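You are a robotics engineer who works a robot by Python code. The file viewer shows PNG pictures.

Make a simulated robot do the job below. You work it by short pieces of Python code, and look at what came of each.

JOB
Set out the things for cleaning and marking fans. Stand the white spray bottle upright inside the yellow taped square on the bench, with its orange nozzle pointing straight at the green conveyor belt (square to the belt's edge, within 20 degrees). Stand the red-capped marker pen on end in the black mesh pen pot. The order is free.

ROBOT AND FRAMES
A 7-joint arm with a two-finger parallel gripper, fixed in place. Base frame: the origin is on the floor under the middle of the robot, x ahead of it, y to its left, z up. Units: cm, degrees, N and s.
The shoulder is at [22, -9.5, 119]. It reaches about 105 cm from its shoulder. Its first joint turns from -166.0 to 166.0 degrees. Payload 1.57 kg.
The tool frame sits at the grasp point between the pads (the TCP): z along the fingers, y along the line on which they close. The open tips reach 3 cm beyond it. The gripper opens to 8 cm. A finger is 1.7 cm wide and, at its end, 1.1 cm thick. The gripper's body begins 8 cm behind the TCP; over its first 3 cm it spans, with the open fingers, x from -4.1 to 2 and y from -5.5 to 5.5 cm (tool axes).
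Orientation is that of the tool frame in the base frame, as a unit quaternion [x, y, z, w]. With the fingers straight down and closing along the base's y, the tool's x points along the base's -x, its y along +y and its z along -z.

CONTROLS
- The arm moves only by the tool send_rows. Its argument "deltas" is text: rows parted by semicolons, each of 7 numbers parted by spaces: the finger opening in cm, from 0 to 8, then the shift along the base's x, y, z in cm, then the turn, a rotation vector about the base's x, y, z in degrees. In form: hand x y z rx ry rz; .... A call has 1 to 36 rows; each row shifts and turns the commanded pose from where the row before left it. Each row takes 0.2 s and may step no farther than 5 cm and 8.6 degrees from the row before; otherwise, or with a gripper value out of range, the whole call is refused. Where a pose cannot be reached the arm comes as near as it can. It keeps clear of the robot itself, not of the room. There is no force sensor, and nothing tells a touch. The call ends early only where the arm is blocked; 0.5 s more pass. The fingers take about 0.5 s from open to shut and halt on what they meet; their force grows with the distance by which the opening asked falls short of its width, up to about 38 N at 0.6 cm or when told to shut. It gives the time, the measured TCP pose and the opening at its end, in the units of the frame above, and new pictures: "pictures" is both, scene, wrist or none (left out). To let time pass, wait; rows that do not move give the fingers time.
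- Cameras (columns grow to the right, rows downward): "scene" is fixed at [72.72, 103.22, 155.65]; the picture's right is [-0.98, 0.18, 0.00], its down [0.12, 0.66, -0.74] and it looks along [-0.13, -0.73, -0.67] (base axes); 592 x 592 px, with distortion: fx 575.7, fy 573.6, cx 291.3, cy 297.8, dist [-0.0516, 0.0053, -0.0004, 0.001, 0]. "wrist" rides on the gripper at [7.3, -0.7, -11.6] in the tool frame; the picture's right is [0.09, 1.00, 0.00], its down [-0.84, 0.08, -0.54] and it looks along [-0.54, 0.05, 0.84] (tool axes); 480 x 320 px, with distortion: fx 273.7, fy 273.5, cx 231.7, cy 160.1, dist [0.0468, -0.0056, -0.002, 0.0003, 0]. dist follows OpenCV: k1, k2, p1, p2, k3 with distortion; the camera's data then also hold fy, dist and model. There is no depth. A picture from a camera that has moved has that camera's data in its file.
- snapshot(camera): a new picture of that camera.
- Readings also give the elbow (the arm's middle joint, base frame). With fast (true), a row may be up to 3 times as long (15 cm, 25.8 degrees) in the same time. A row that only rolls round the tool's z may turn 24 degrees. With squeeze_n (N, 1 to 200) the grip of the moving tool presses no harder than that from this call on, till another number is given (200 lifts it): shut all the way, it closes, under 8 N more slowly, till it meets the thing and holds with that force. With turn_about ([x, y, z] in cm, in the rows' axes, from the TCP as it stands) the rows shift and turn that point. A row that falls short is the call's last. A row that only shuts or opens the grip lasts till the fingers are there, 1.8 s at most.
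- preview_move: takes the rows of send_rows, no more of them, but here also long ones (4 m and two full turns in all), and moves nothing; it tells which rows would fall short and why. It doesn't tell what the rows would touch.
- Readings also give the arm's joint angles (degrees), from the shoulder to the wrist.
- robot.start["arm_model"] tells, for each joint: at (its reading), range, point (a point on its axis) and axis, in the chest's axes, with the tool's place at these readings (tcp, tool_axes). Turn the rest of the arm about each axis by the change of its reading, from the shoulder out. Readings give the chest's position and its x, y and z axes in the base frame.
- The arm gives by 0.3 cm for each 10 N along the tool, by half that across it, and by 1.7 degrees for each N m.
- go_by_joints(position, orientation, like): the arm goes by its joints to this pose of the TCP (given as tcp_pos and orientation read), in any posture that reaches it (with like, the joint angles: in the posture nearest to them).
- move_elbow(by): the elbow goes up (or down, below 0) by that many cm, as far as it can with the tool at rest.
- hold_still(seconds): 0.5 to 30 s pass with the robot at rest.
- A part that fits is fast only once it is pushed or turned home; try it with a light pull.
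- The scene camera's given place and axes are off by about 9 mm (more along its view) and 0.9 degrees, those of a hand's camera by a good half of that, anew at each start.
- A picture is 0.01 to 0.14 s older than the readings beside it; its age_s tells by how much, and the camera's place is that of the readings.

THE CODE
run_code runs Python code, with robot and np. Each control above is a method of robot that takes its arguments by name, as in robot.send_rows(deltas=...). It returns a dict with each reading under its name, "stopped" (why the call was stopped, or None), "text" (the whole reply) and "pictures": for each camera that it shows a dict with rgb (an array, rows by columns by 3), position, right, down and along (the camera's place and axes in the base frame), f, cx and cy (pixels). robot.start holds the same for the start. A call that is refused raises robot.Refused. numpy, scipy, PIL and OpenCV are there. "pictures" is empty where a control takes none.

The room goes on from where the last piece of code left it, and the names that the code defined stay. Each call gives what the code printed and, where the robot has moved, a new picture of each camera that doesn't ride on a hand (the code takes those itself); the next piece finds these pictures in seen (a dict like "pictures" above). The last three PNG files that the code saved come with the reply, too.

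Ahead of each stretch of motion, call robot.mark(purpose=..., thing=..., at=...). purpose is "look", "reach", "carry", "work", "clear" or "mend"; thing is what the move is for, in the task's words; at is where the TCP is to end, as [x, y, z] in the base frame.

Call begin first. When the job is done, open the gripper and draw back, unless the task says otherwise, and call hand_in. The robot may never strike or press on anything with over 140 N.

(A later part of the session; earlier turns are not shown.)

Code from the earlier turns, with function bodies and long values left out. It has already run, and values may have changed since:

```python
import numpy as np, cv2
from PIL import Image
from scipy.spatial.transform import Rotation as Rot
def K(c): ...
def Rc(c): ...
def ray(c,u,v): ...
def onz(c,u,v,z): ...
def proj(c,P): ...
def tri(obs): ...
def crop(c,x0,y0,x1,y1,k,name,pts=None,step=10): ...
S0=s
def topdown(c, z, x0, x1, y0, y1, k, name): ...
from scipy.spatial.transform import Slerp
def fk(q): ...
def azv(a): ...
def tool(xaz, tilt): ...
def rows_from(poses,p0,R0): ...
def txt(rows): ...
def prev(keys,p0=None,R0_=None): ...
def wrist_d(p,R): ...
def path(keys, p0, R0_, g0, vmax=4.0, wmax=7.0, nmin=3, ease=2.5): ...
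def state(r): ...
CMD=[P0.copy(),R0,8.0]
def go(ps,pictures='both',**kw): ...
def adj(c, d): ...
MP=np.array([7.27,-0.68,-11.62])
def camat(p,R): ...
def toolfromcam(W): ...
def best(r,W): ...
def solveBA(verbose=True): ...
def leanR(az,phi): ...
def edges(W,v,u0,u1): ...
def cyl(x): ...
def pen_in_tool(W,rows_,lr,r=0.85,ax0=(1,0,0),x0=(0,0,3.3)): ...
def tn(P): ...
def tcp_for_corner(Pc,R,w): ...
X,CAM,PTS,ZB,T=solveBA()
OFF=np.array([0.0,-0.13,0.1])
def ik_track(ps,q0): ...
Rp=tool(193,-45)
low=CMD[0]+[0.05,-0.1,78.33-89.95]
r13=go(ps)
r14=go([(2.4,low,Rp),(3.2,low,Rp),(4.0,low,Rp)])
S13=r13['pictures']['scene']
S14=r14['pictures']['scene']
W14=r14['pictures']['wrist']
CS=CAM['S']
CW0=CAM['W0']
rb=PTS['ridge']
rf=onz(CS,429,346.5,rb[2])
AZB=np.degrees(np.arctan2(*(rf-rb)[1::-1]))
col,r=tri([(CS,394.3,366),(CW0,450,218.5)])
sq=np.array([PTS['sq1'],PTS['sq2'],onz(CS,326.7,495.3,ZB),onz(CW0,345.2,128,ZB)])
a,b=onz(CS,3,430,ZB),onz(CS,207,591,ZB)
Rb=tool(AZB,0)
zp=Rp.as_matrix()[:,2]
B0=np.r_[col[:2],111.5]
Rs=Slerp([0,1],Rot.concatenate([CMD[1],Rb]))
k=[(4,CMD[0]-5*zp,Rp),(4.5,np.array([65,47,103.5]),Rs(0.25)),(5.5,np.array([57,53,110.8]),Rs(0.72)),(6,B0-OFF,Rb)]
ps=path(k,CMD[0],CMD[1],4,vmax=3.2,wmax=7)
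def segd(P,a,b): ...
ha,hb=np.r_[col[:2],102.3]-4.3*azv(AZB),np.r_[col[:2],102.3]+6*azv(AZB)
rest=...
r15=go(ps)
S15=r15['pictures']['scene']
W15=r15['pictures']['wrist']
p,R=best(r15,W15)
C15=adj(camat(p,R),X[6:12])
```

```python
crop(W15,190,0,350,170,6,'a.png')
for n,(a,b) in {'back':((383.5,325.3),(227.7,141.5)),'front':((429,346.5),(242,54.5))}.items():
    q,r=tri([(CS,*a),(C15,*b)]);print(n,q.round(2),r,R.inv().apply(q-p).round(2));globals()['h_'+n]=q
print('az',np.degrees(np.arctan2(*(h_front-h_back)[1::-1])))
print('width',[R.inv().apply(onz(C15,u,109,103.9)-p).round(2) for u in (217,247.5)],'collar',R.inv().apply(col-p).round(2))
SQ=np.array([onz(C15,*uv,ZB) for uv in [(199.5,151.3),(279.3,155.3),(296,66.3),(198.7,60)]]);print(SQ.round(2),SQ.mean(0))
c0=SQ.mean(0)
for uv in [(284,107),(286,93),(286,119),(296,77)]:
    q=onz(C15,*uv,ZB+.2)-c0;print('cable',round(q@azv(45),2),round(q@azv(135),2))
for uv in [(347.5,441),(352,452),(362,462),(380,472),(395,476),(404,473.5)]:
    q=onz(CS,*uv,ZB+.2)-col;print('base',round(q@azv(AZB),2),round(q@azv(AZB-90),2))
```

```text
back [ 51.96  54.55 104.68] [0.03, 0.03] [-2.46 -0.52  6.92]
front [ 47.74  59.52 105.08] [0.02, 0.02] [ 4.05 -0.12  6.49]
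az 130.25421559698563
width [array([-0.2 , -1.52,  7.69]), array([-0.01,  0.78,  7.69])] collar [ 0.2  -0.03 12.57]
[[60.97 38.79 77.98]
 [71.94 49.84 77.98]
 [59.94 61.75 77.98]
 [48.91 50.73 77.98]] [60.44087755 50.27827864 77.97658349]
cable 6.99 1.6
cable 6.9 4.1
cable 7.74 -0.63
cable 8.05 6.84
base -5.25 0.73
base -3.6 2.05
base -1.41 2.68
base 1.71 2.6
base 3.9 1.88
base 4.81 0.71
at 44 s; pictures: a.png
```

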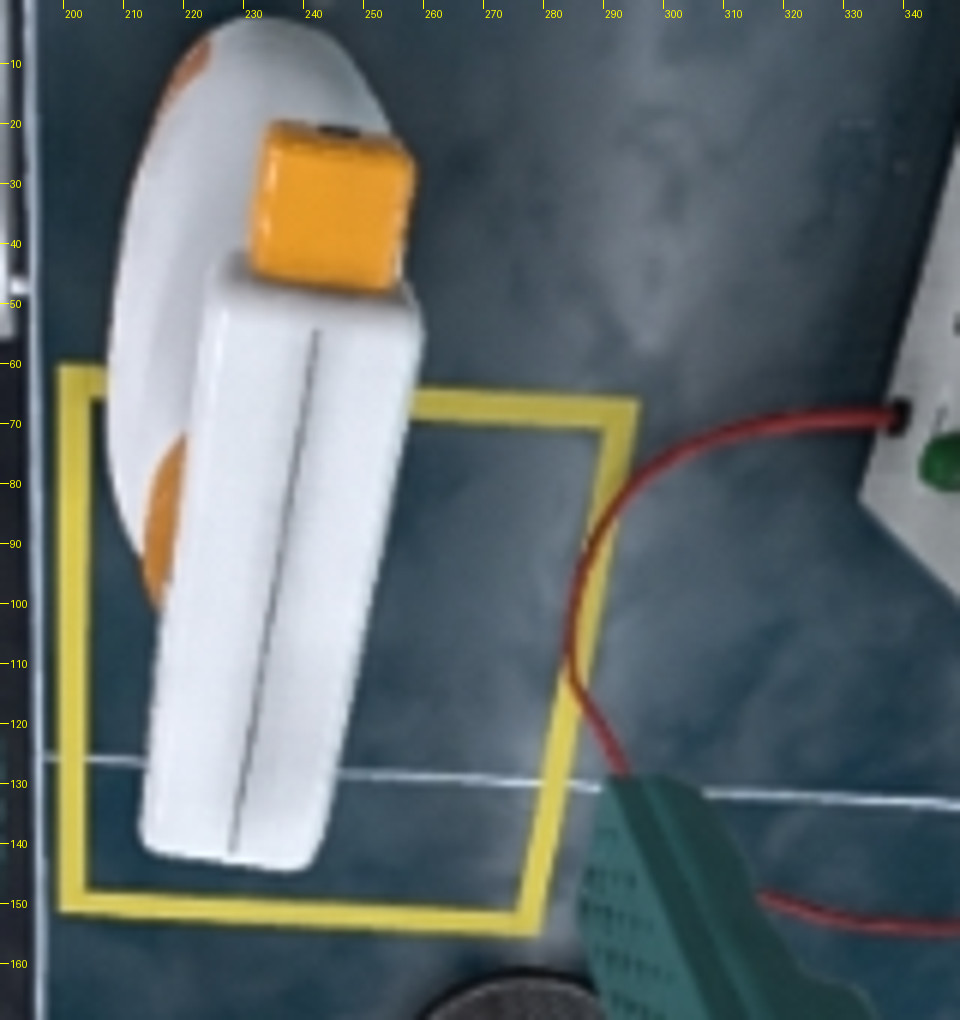

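```python
AZB=130.3;Rb=tool(AZB,0)
GB=p+R.apply([0.1,-0.36,0]);GB[2]=103.85
OFF=p-CMD[0];print(OFF);OFF=np.array([0.08,-0.17,0.2])
Rs=Slerp([0,1],Rot.concatenate([CMD[1],Rb]))
ps=path([(5.4,GB+[0,0,4.0]-OFF,Rb),(4.6,GB-OFF,Rb)],CMD[0],CMD[1],6,vmax=1.8,ease=2)
r16=go(ps)
S16=r16['pictures']['scene'];W16=r16['pictures']['wrist']
crop(W16,120,0,360,240,4,'a.png',step=20);crop(S16,330,270,470,490,4,'c.png')
```

```text
[ 0.120601   -0.21713653  0.19032269]
time: 45.5
tcp_pos: [50.37, 56.71, 103.82]
orientation: [0.422, 0.906, -0.001, 0.001]
grip_width: 4.59
joint angles: [-85.8, 57.2, -37.4, 68.6, 12.6, 76.8, 75.5]
elbow: [27.22, 28.42, 139.96]
joints allow a turn about the tool's z of: [160.0, -290.0]
chest position: [22.11, 0.23, 118.8]
chest axes: [[1.0, 0.0, -0.0008], [0.0, 1.0, -0.001], [0.0008, 0.001, 1.0]]
err [0.17 0.01 0.17] [-0.15 -0.06 -0.25]
at 46 s; pictures: scene, a.png, c.png
```

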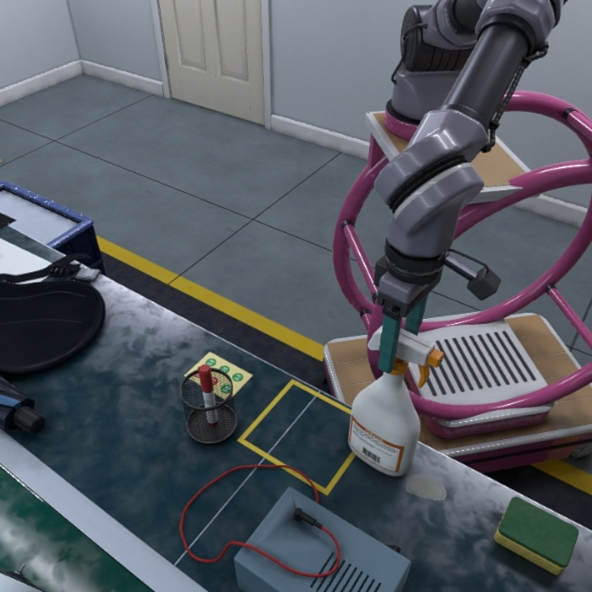

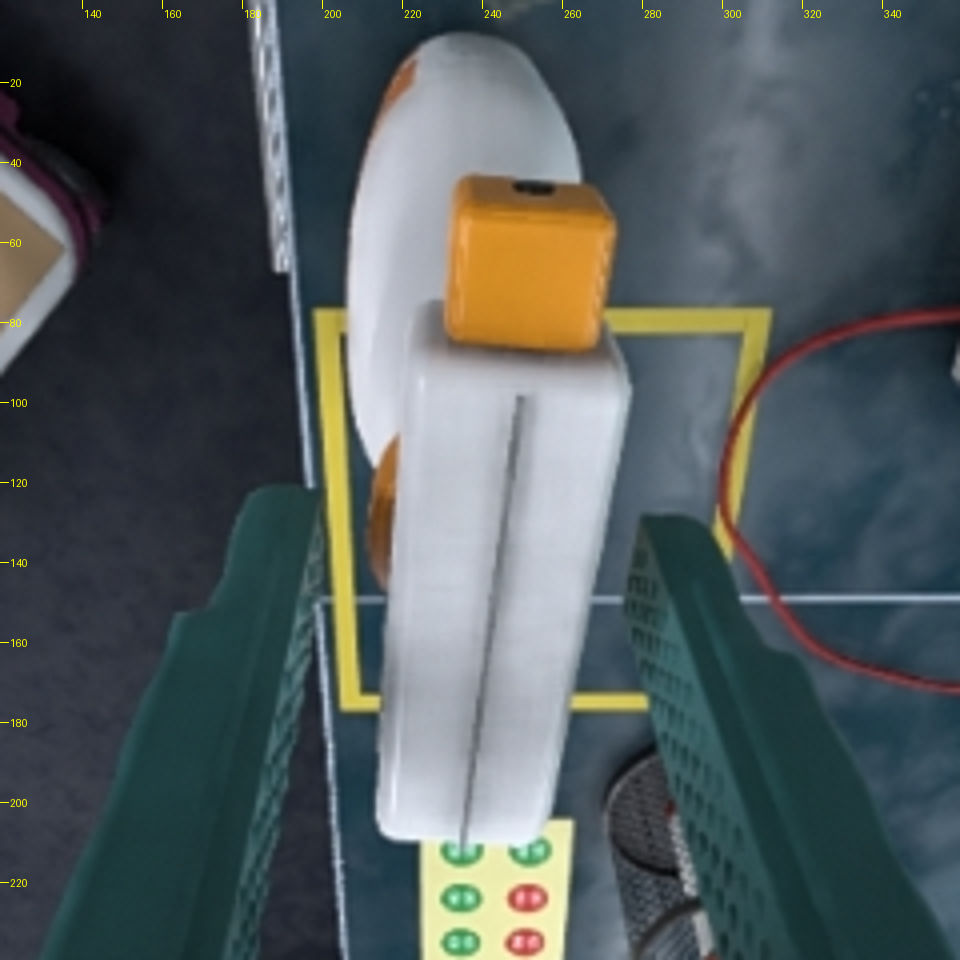

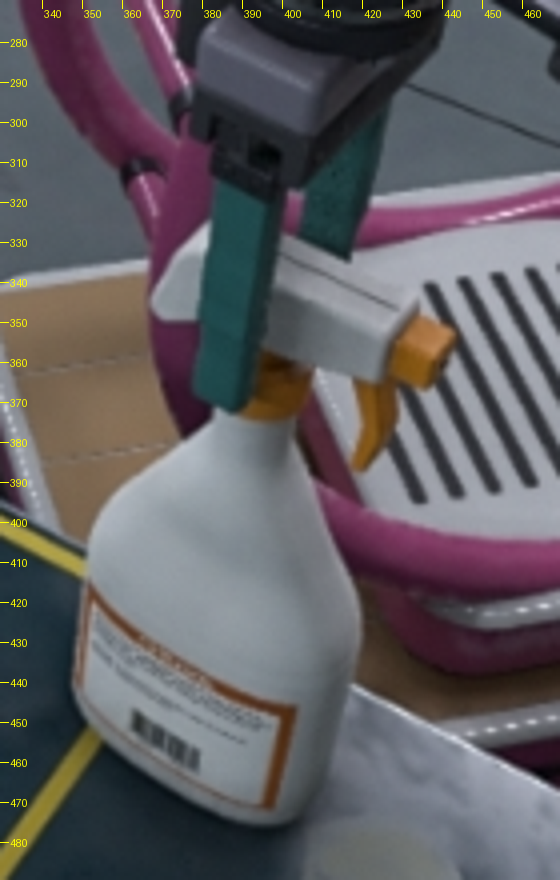

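```python
pg=CMD[0].copy()
r17=go([(0,pg,Rb)],squeeze_n=35,pictures='none')
assert 1.9<r17['grip_width']<2.7
CEN=np.array([60.45,50.36,0])-0.1*azv(45)
NECK=np.array([0.05,0,0])
Rf_=tool(45,0);PL=CEN-Rf_.apply(NECK)-OFF;PL[2]=pg[2]
Rs=Slerp([0,1],Rot.concatenate([Rb,Rf_]))
k=[(0,pg+[0,0,1.6],Rb),(0,(pg+PL)/2+[0,0,2.6],Rs(0.5)),(0,PL+[0,0,1.6],Rf_)]
ps=[(0,pg+[0,0,0.3],Rb),(0,pg+[0,0,0.9],Rb),(0,pg+[0,0,1.6],Rb)]+path(k[1:],pg+[0,0,1.6],Rb,0,vmax=1.5,wmax=7,ease=3)
print(robot.preview_move(deltas=txt(rows_from(ps,CMD[0],CMD[1])))['text'])
robot.mark(purpose='carry',thing='white spray bottle',at=[round(float(v),1) for v in PL+OFF])
r18=go(ps)
S18=r18['pictures']['scene'];W18=r18['pictures']['wrist']
crop(W18,0,0,480,320,2,'a.png',step=20);crop(S18,200,260,400,510,4,'c.png')
```

```text
time: 47.0
tcp_pos: [50.22, 56.72, 103.88]
orientation: [0.422, 0.906, -0.001, 0.001]
grip_width: 2.38
joint angles: [-86.0, 57.1, -37.4, 69.0, 12.7, 76.4, 75.6]
elbow: [27.27, 28.56, 139.9]
joints allow a turn about the tool's z of: [160.0, -290.0]
chest position: [22.12, 0.23, 118.79]
chest axes: [[1.0, 0.0, -0.0008], [0.0, 1.0, -0.001], [0.0008, 0.001, 1.0]]
err [0.02 0.02 0.23] [-0.15 -0.06 -0.25]
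every row is in reach
time: 51.3
tcp_pos: [60.17, 50.35, 105.6]
orientation: [0.924, 0.382, -0.003, 0.001]
grip_width: 2.38
joint angles: [-85.4, 62.8, -58.5, 70.8, 26.7, 87.4, 137.7]
elbow: [28.65, 29.66, 137.14]
joints allow a turn about the tool's z of: [80.0, -360.0]
chest position: [22.14, 0.25, 118.79]
chest axes: [[1.0, 0.0, -0.001], [0.0, 1.0, -0.0011], [0.001, 0.0011, 1.0]]
err [-0.09 -0.07  0.35] [-0.24  0.27 -0.08]
at 51 s; pictures: scene, a.png, c.png
```

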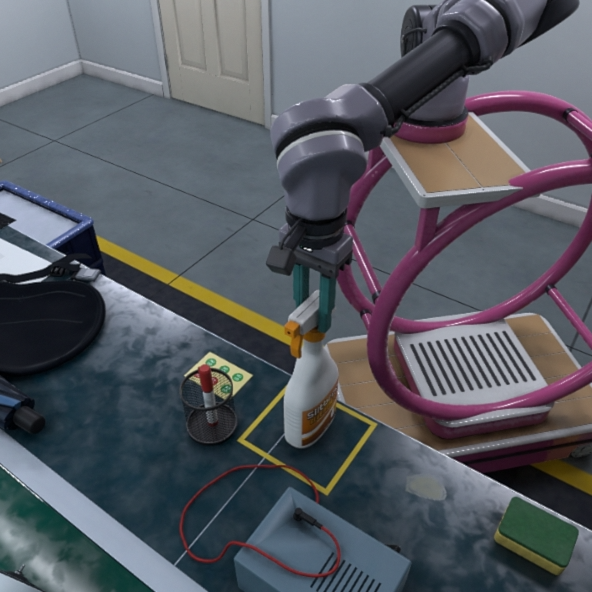

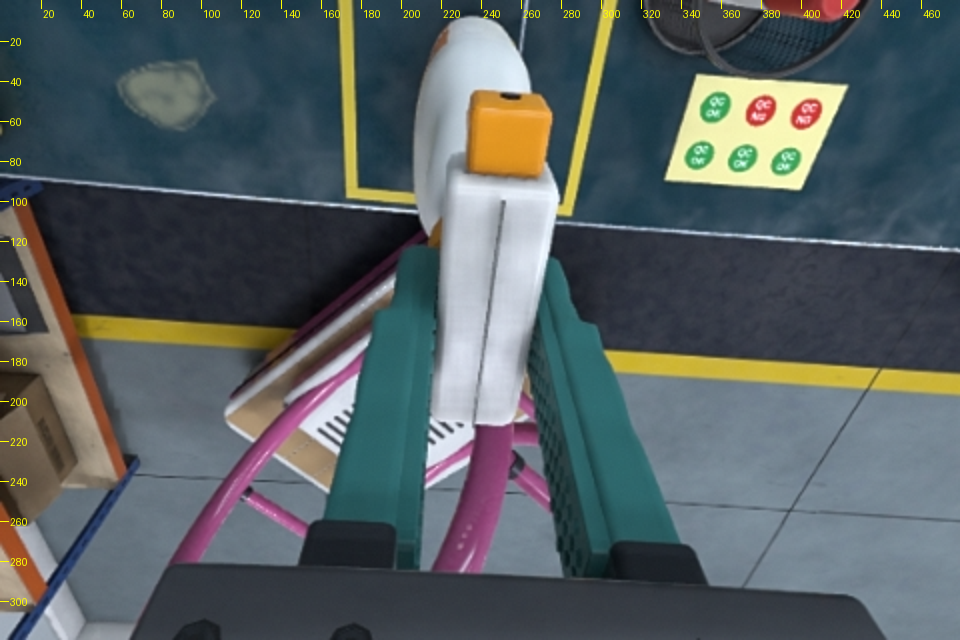

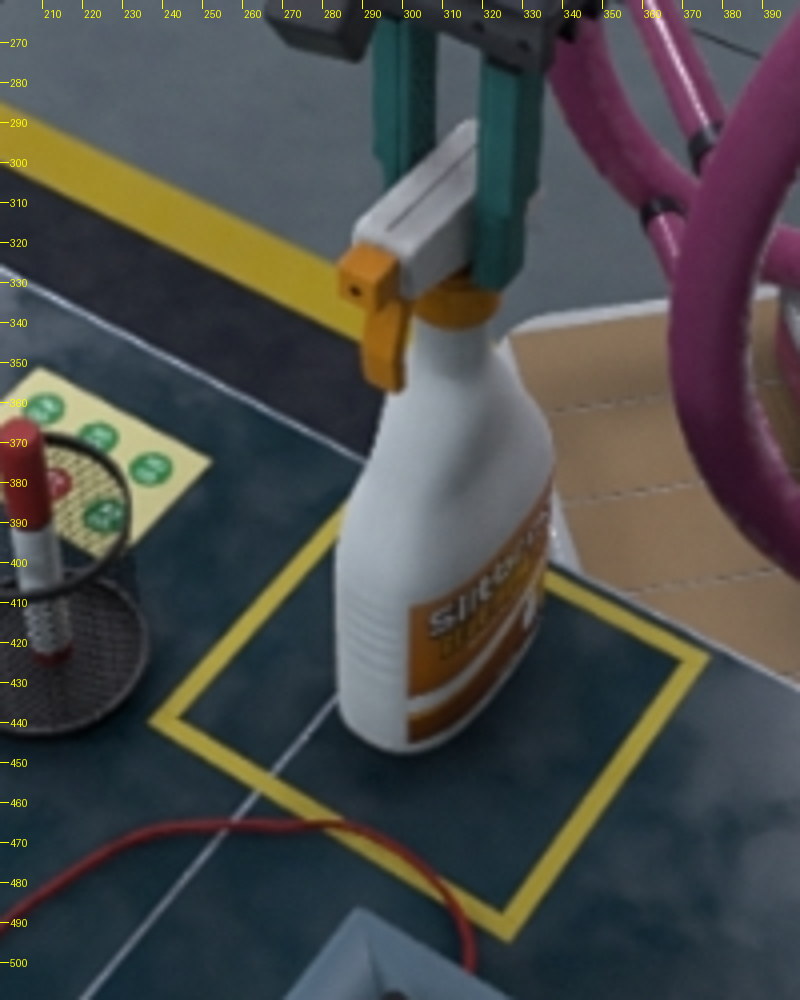

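```python
crop(S18,270,380,350,460,12,'a.png',step=5)
c0=np.array([60.45,50.4,0])
for uv in [(284,436),(289,444),(299,447.7),(310,444),(322,433),(334,417)]:
    q=onz(CS,*uv,ZB+1.75+.3)-c0;print('base',round(q@azv(45),2),round(q@azv(135),2))
print(onz(CS,377,423.7,ZB))
print(fk(r17['joint angles'])[0],fk(r18['joint angles'])[0],best(r18,W18)[0],best(r16,W16)[0])
```

```text
base 4.06 -1.81
base 4.82 -0.33
base 4.5 1.32
base 2.98 2.34
base 0.22 2.78
base -3.47 2.72
[49.02148917 51.0206231  77.97658349]
[ 50.15396648  56.5021235  103.91268274] [ 60.22796503  50.1535681  105.71250374] [ 60.32781846  50.28793818 105.5070881 ] [ 50.44063923  56.64912798 103.89044256]
at 51 s; pictures: a.png
```

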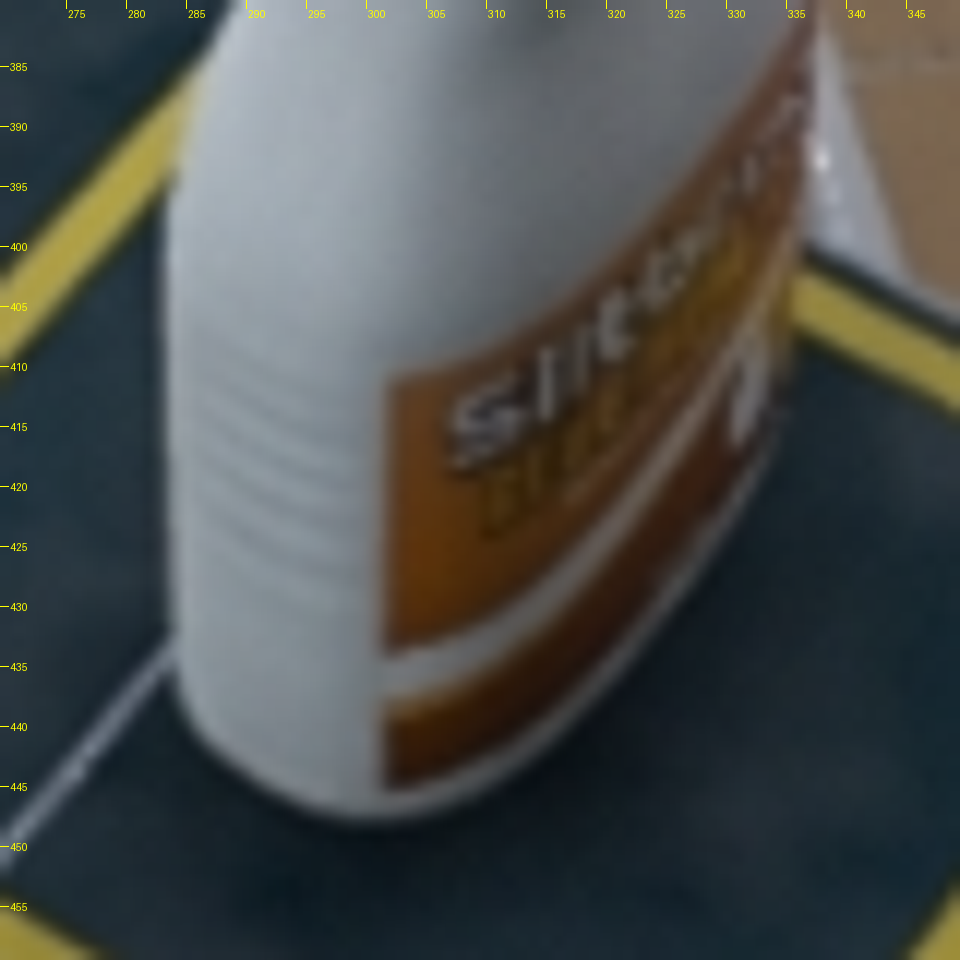

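```python
p0=CMD[0].copy();sh=0.1*azv(45)
ps=[(0,p0+sh*f+[0,0,-1.85*f],Rf_) for f in (0.12,0.35,0.6,0.8,0.93,1,1)]
r19=go(ps,pictures='wrist')
print(fk(r19['joint angles'])[0])
pl=CMD[0].copy()
robot.mark(purpose='clear',thing='white spray bottle',at=[54.0,44.0,116.0])
r20=go([(3.2,pl,Rf_),(4.4,pl,Rf_),(6,pl,Rf_)])
S20=r20['pictures']['scene'];W20=r20['pictures']['wrist']
crop(W20,0,0,480,320,2,'a.png',step=20);crop(S20,200,260,400,510,4,'c.png')
```

```text
time: 52.7
tcp_pos: [60.02, 50.45, 103.77]
orientation: [0.924, 0.383, -0.001, 0.0]
grip_width: 2.38
joint angles: [-85.5, 63.9, -58.0, 71.3, 28.3, 85.6, 138.1]
elbow: [28.5, 30.07, 135.9]
joints allow a turn about the tool's z of: [80.0, -360.0]
chest position: [22.13, 0.23, 118.79]
chest axes: [[1.0, 0.0, -0.0009], [0.0, 1.0, -0.001], [0.0009, 0.001, 1.0]]
err [-0.31 -0.04  0.37] [-0.04  0.11  0.03]
[ 60.10609369  50.32230886 104.04368415]
time: 54.5
tcp_pos: [60.06, 50.5, 103.74]
orientation: [0.924, 0.383, 0.0, -0.002]
grip_width: 5.99
joint angles: [-85.6, 63.8, -57.8, 71.8, 28.8, 85.0, 137.9]
elbow: [28.5, 30.07, 135.9]
joints allow a turn about the tool's z of: [80.0, -360.0]
chest position: [22.12, 0.22, 118.79]
chest axes: [[1.0, 0.0, -0.0008], [0.0, 1.0, -0.0009], [0.0008, 0.0009, 1.0]]
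err [-0.27  0.01  0.34] [0.21 0.09 0.03]
at 55 s; pictures: scene, a.png, c.png
```

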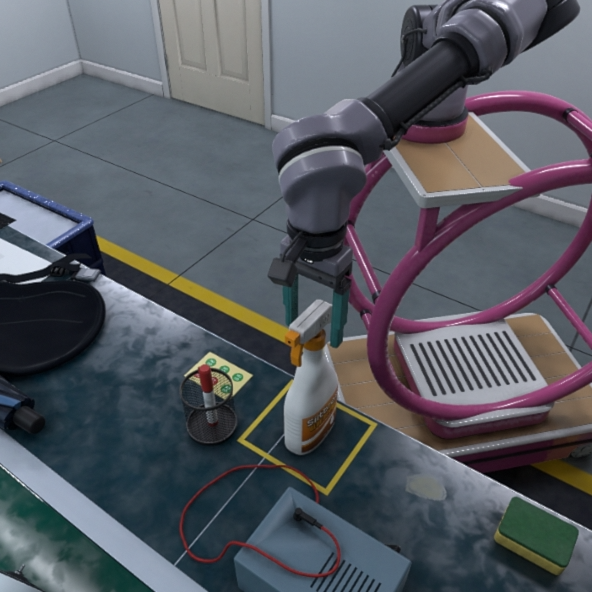

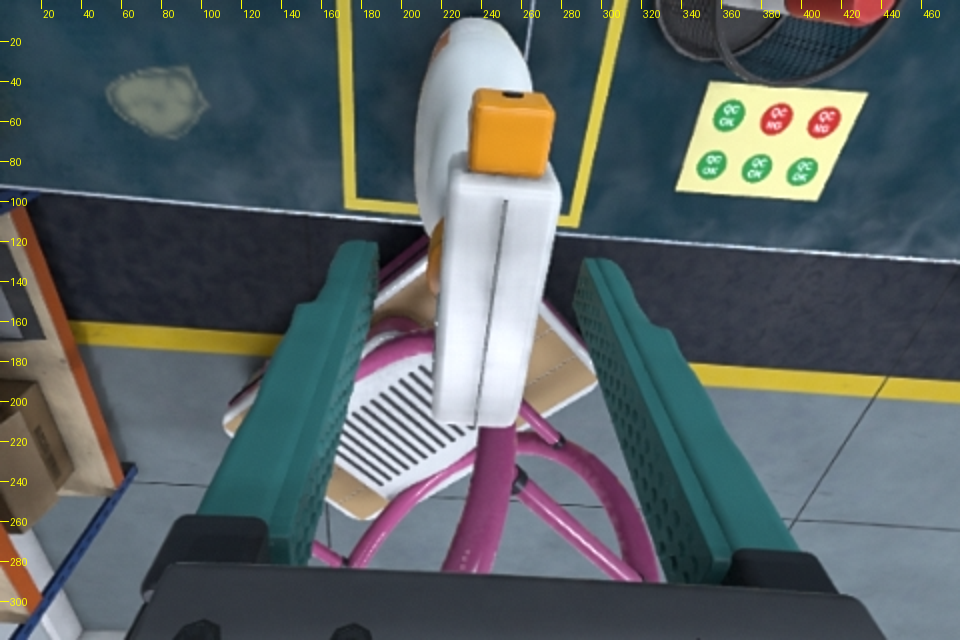

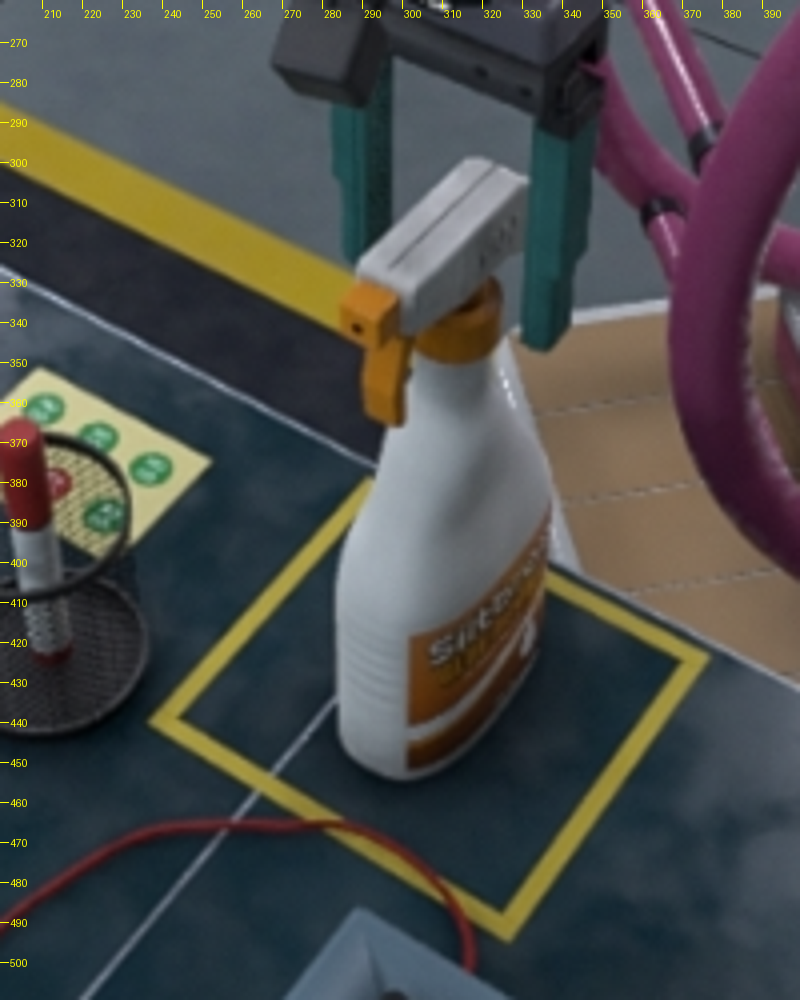

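```python
k=[(7.5,pl+[0,0,6.5],Rf_),(8,np.array([54.0,44.0,116.0]),Rf_)]
ps=path(k,CMD[0],CMD[1],6,vmax=2.8,ease=2)
print(robot.preview_move(deltas=txt(rows_from(ps,CMD[0],CMD[1])))['text'])
r21=go(ps)
S21=r21['pictures']['scene'];W21=r21['pictures']['wrist']
p,R=best(r20,W20);C20=adj(camat(p,R),X[6:12])
b_,r=tri([(CS,323,300.5),(C20,237,211)]);f_,r2_=tri([(CS,297.3,326.3),(C20,252.3,99)])
print(b_,f_,r,r2_,'nozzle az',np.degrees(np.arctan2(*(f_-b_)[1::-1])))
for uv in [(284.5,444),(289,451),(299,454.5),(310,450.5),(322,440),(333.5,424)]:
    q=onz(CS,*uv,ZB+.3)-c0;print('base',round(q@azv(45),2),round(q@azv(135),2))
crop(S21,160,270,400,510,4,'a.png')
d=np.abs(S21['rgb'].astype(int)-S0['rgb']).sum(2);Image.fromarray(np.clip(d*2,0,255).astype(np.uint8)).resize((1000,1000)).save('c.png')
```

```text
every row is in reach
time: 57.1
tcp_pos: [53.92, 44.01, 116.16]
orientation: [0.924, 0.383, -0.001, -0.002]
grip_width: 7.96
joint angles: [-97.4, 48.4, -65.4, 86.8, 19.3, 88.4, 135.6]
elbow: [21.27, 24.53, 146.68]
joints allow a turn about the tool's z of: [100.0, -360.0]
chest position: [22.11, 0.2, 118.8]
chest axes: [[1.0, 0.0, -0.0007], [0.0, 1.0, -0.0008], [0.0007, 0.0008, 1.0]]
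err [-0.08  0.01  0.16] [0.17 0.19 0.03]
[ 58.51675368  48.66812048 104.66219673] [ 62.99141158  53.36894767 105.28010609] [0.08, 0.08] [0.14, 0.14] nozzle az 46.41201495391651
base 4.27 -1.59
base 4.93 -0.26
base 4.57 1.38
base 2.99 2.39
base 0.28 2.89
base -3.38 2.78
at 57 s; pictures: scene, a.png, c.png
```

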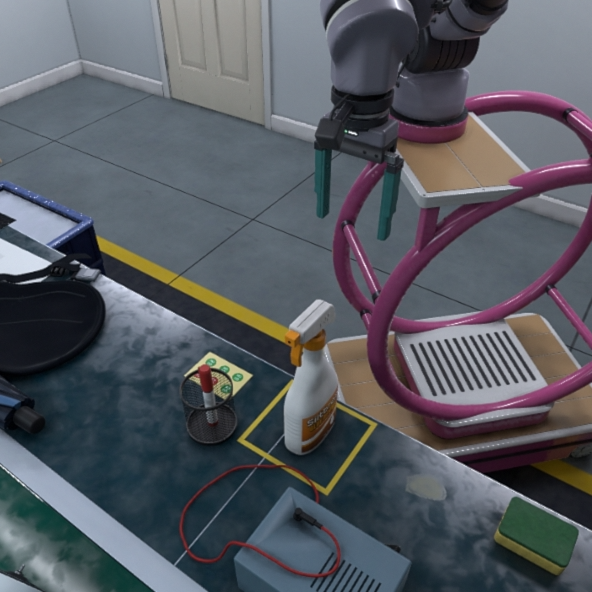

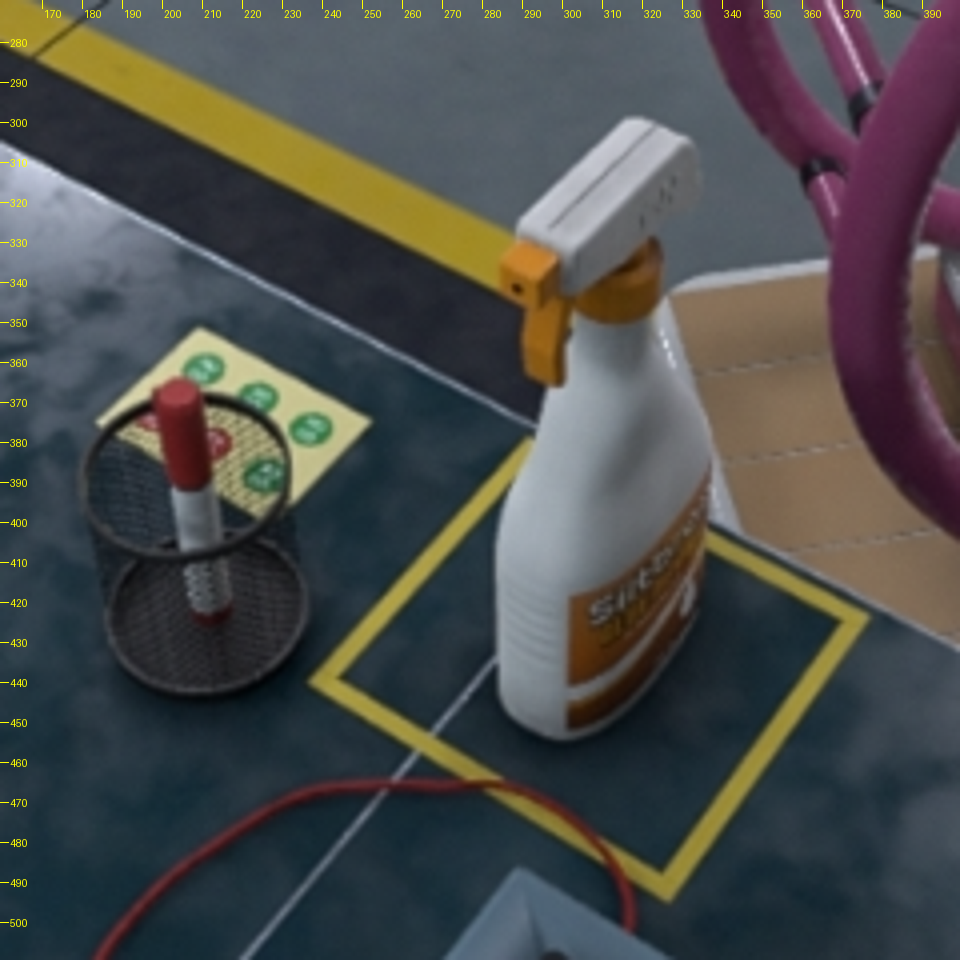

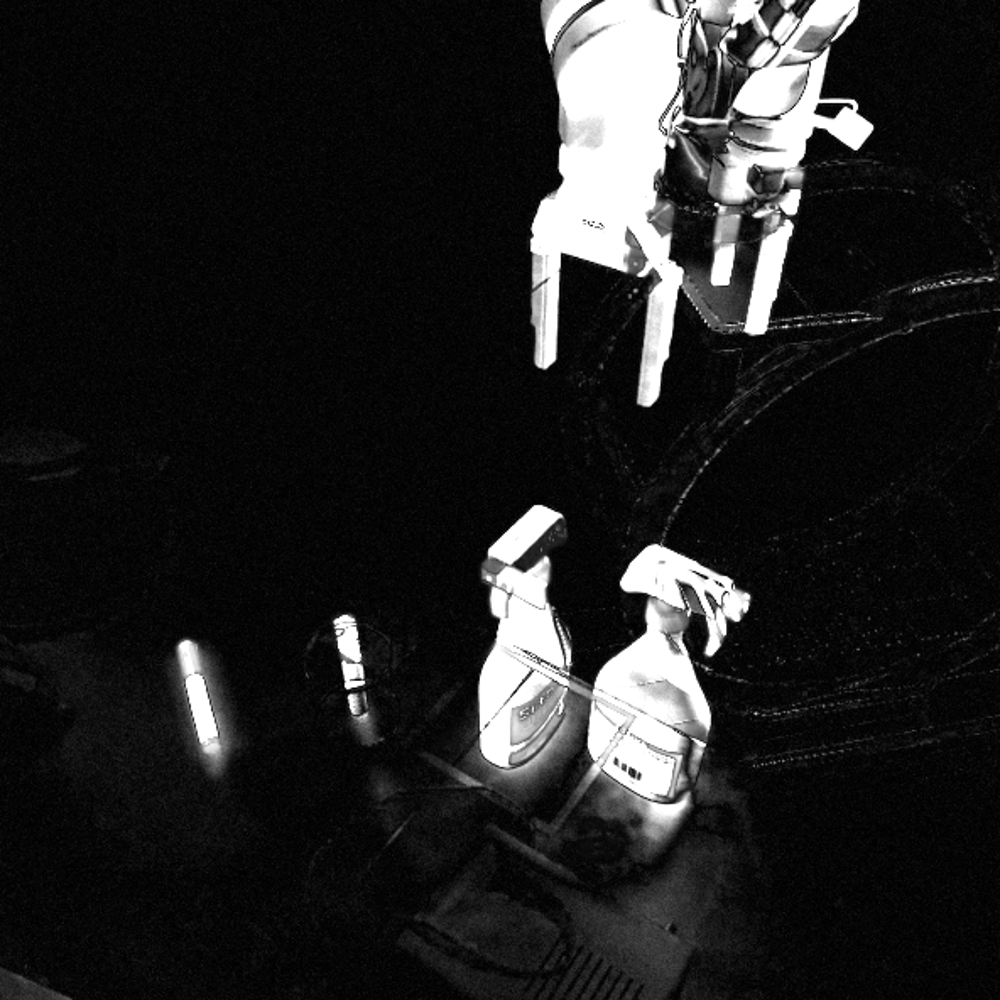

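Request:
hand_in()

```text
Handed in.
```

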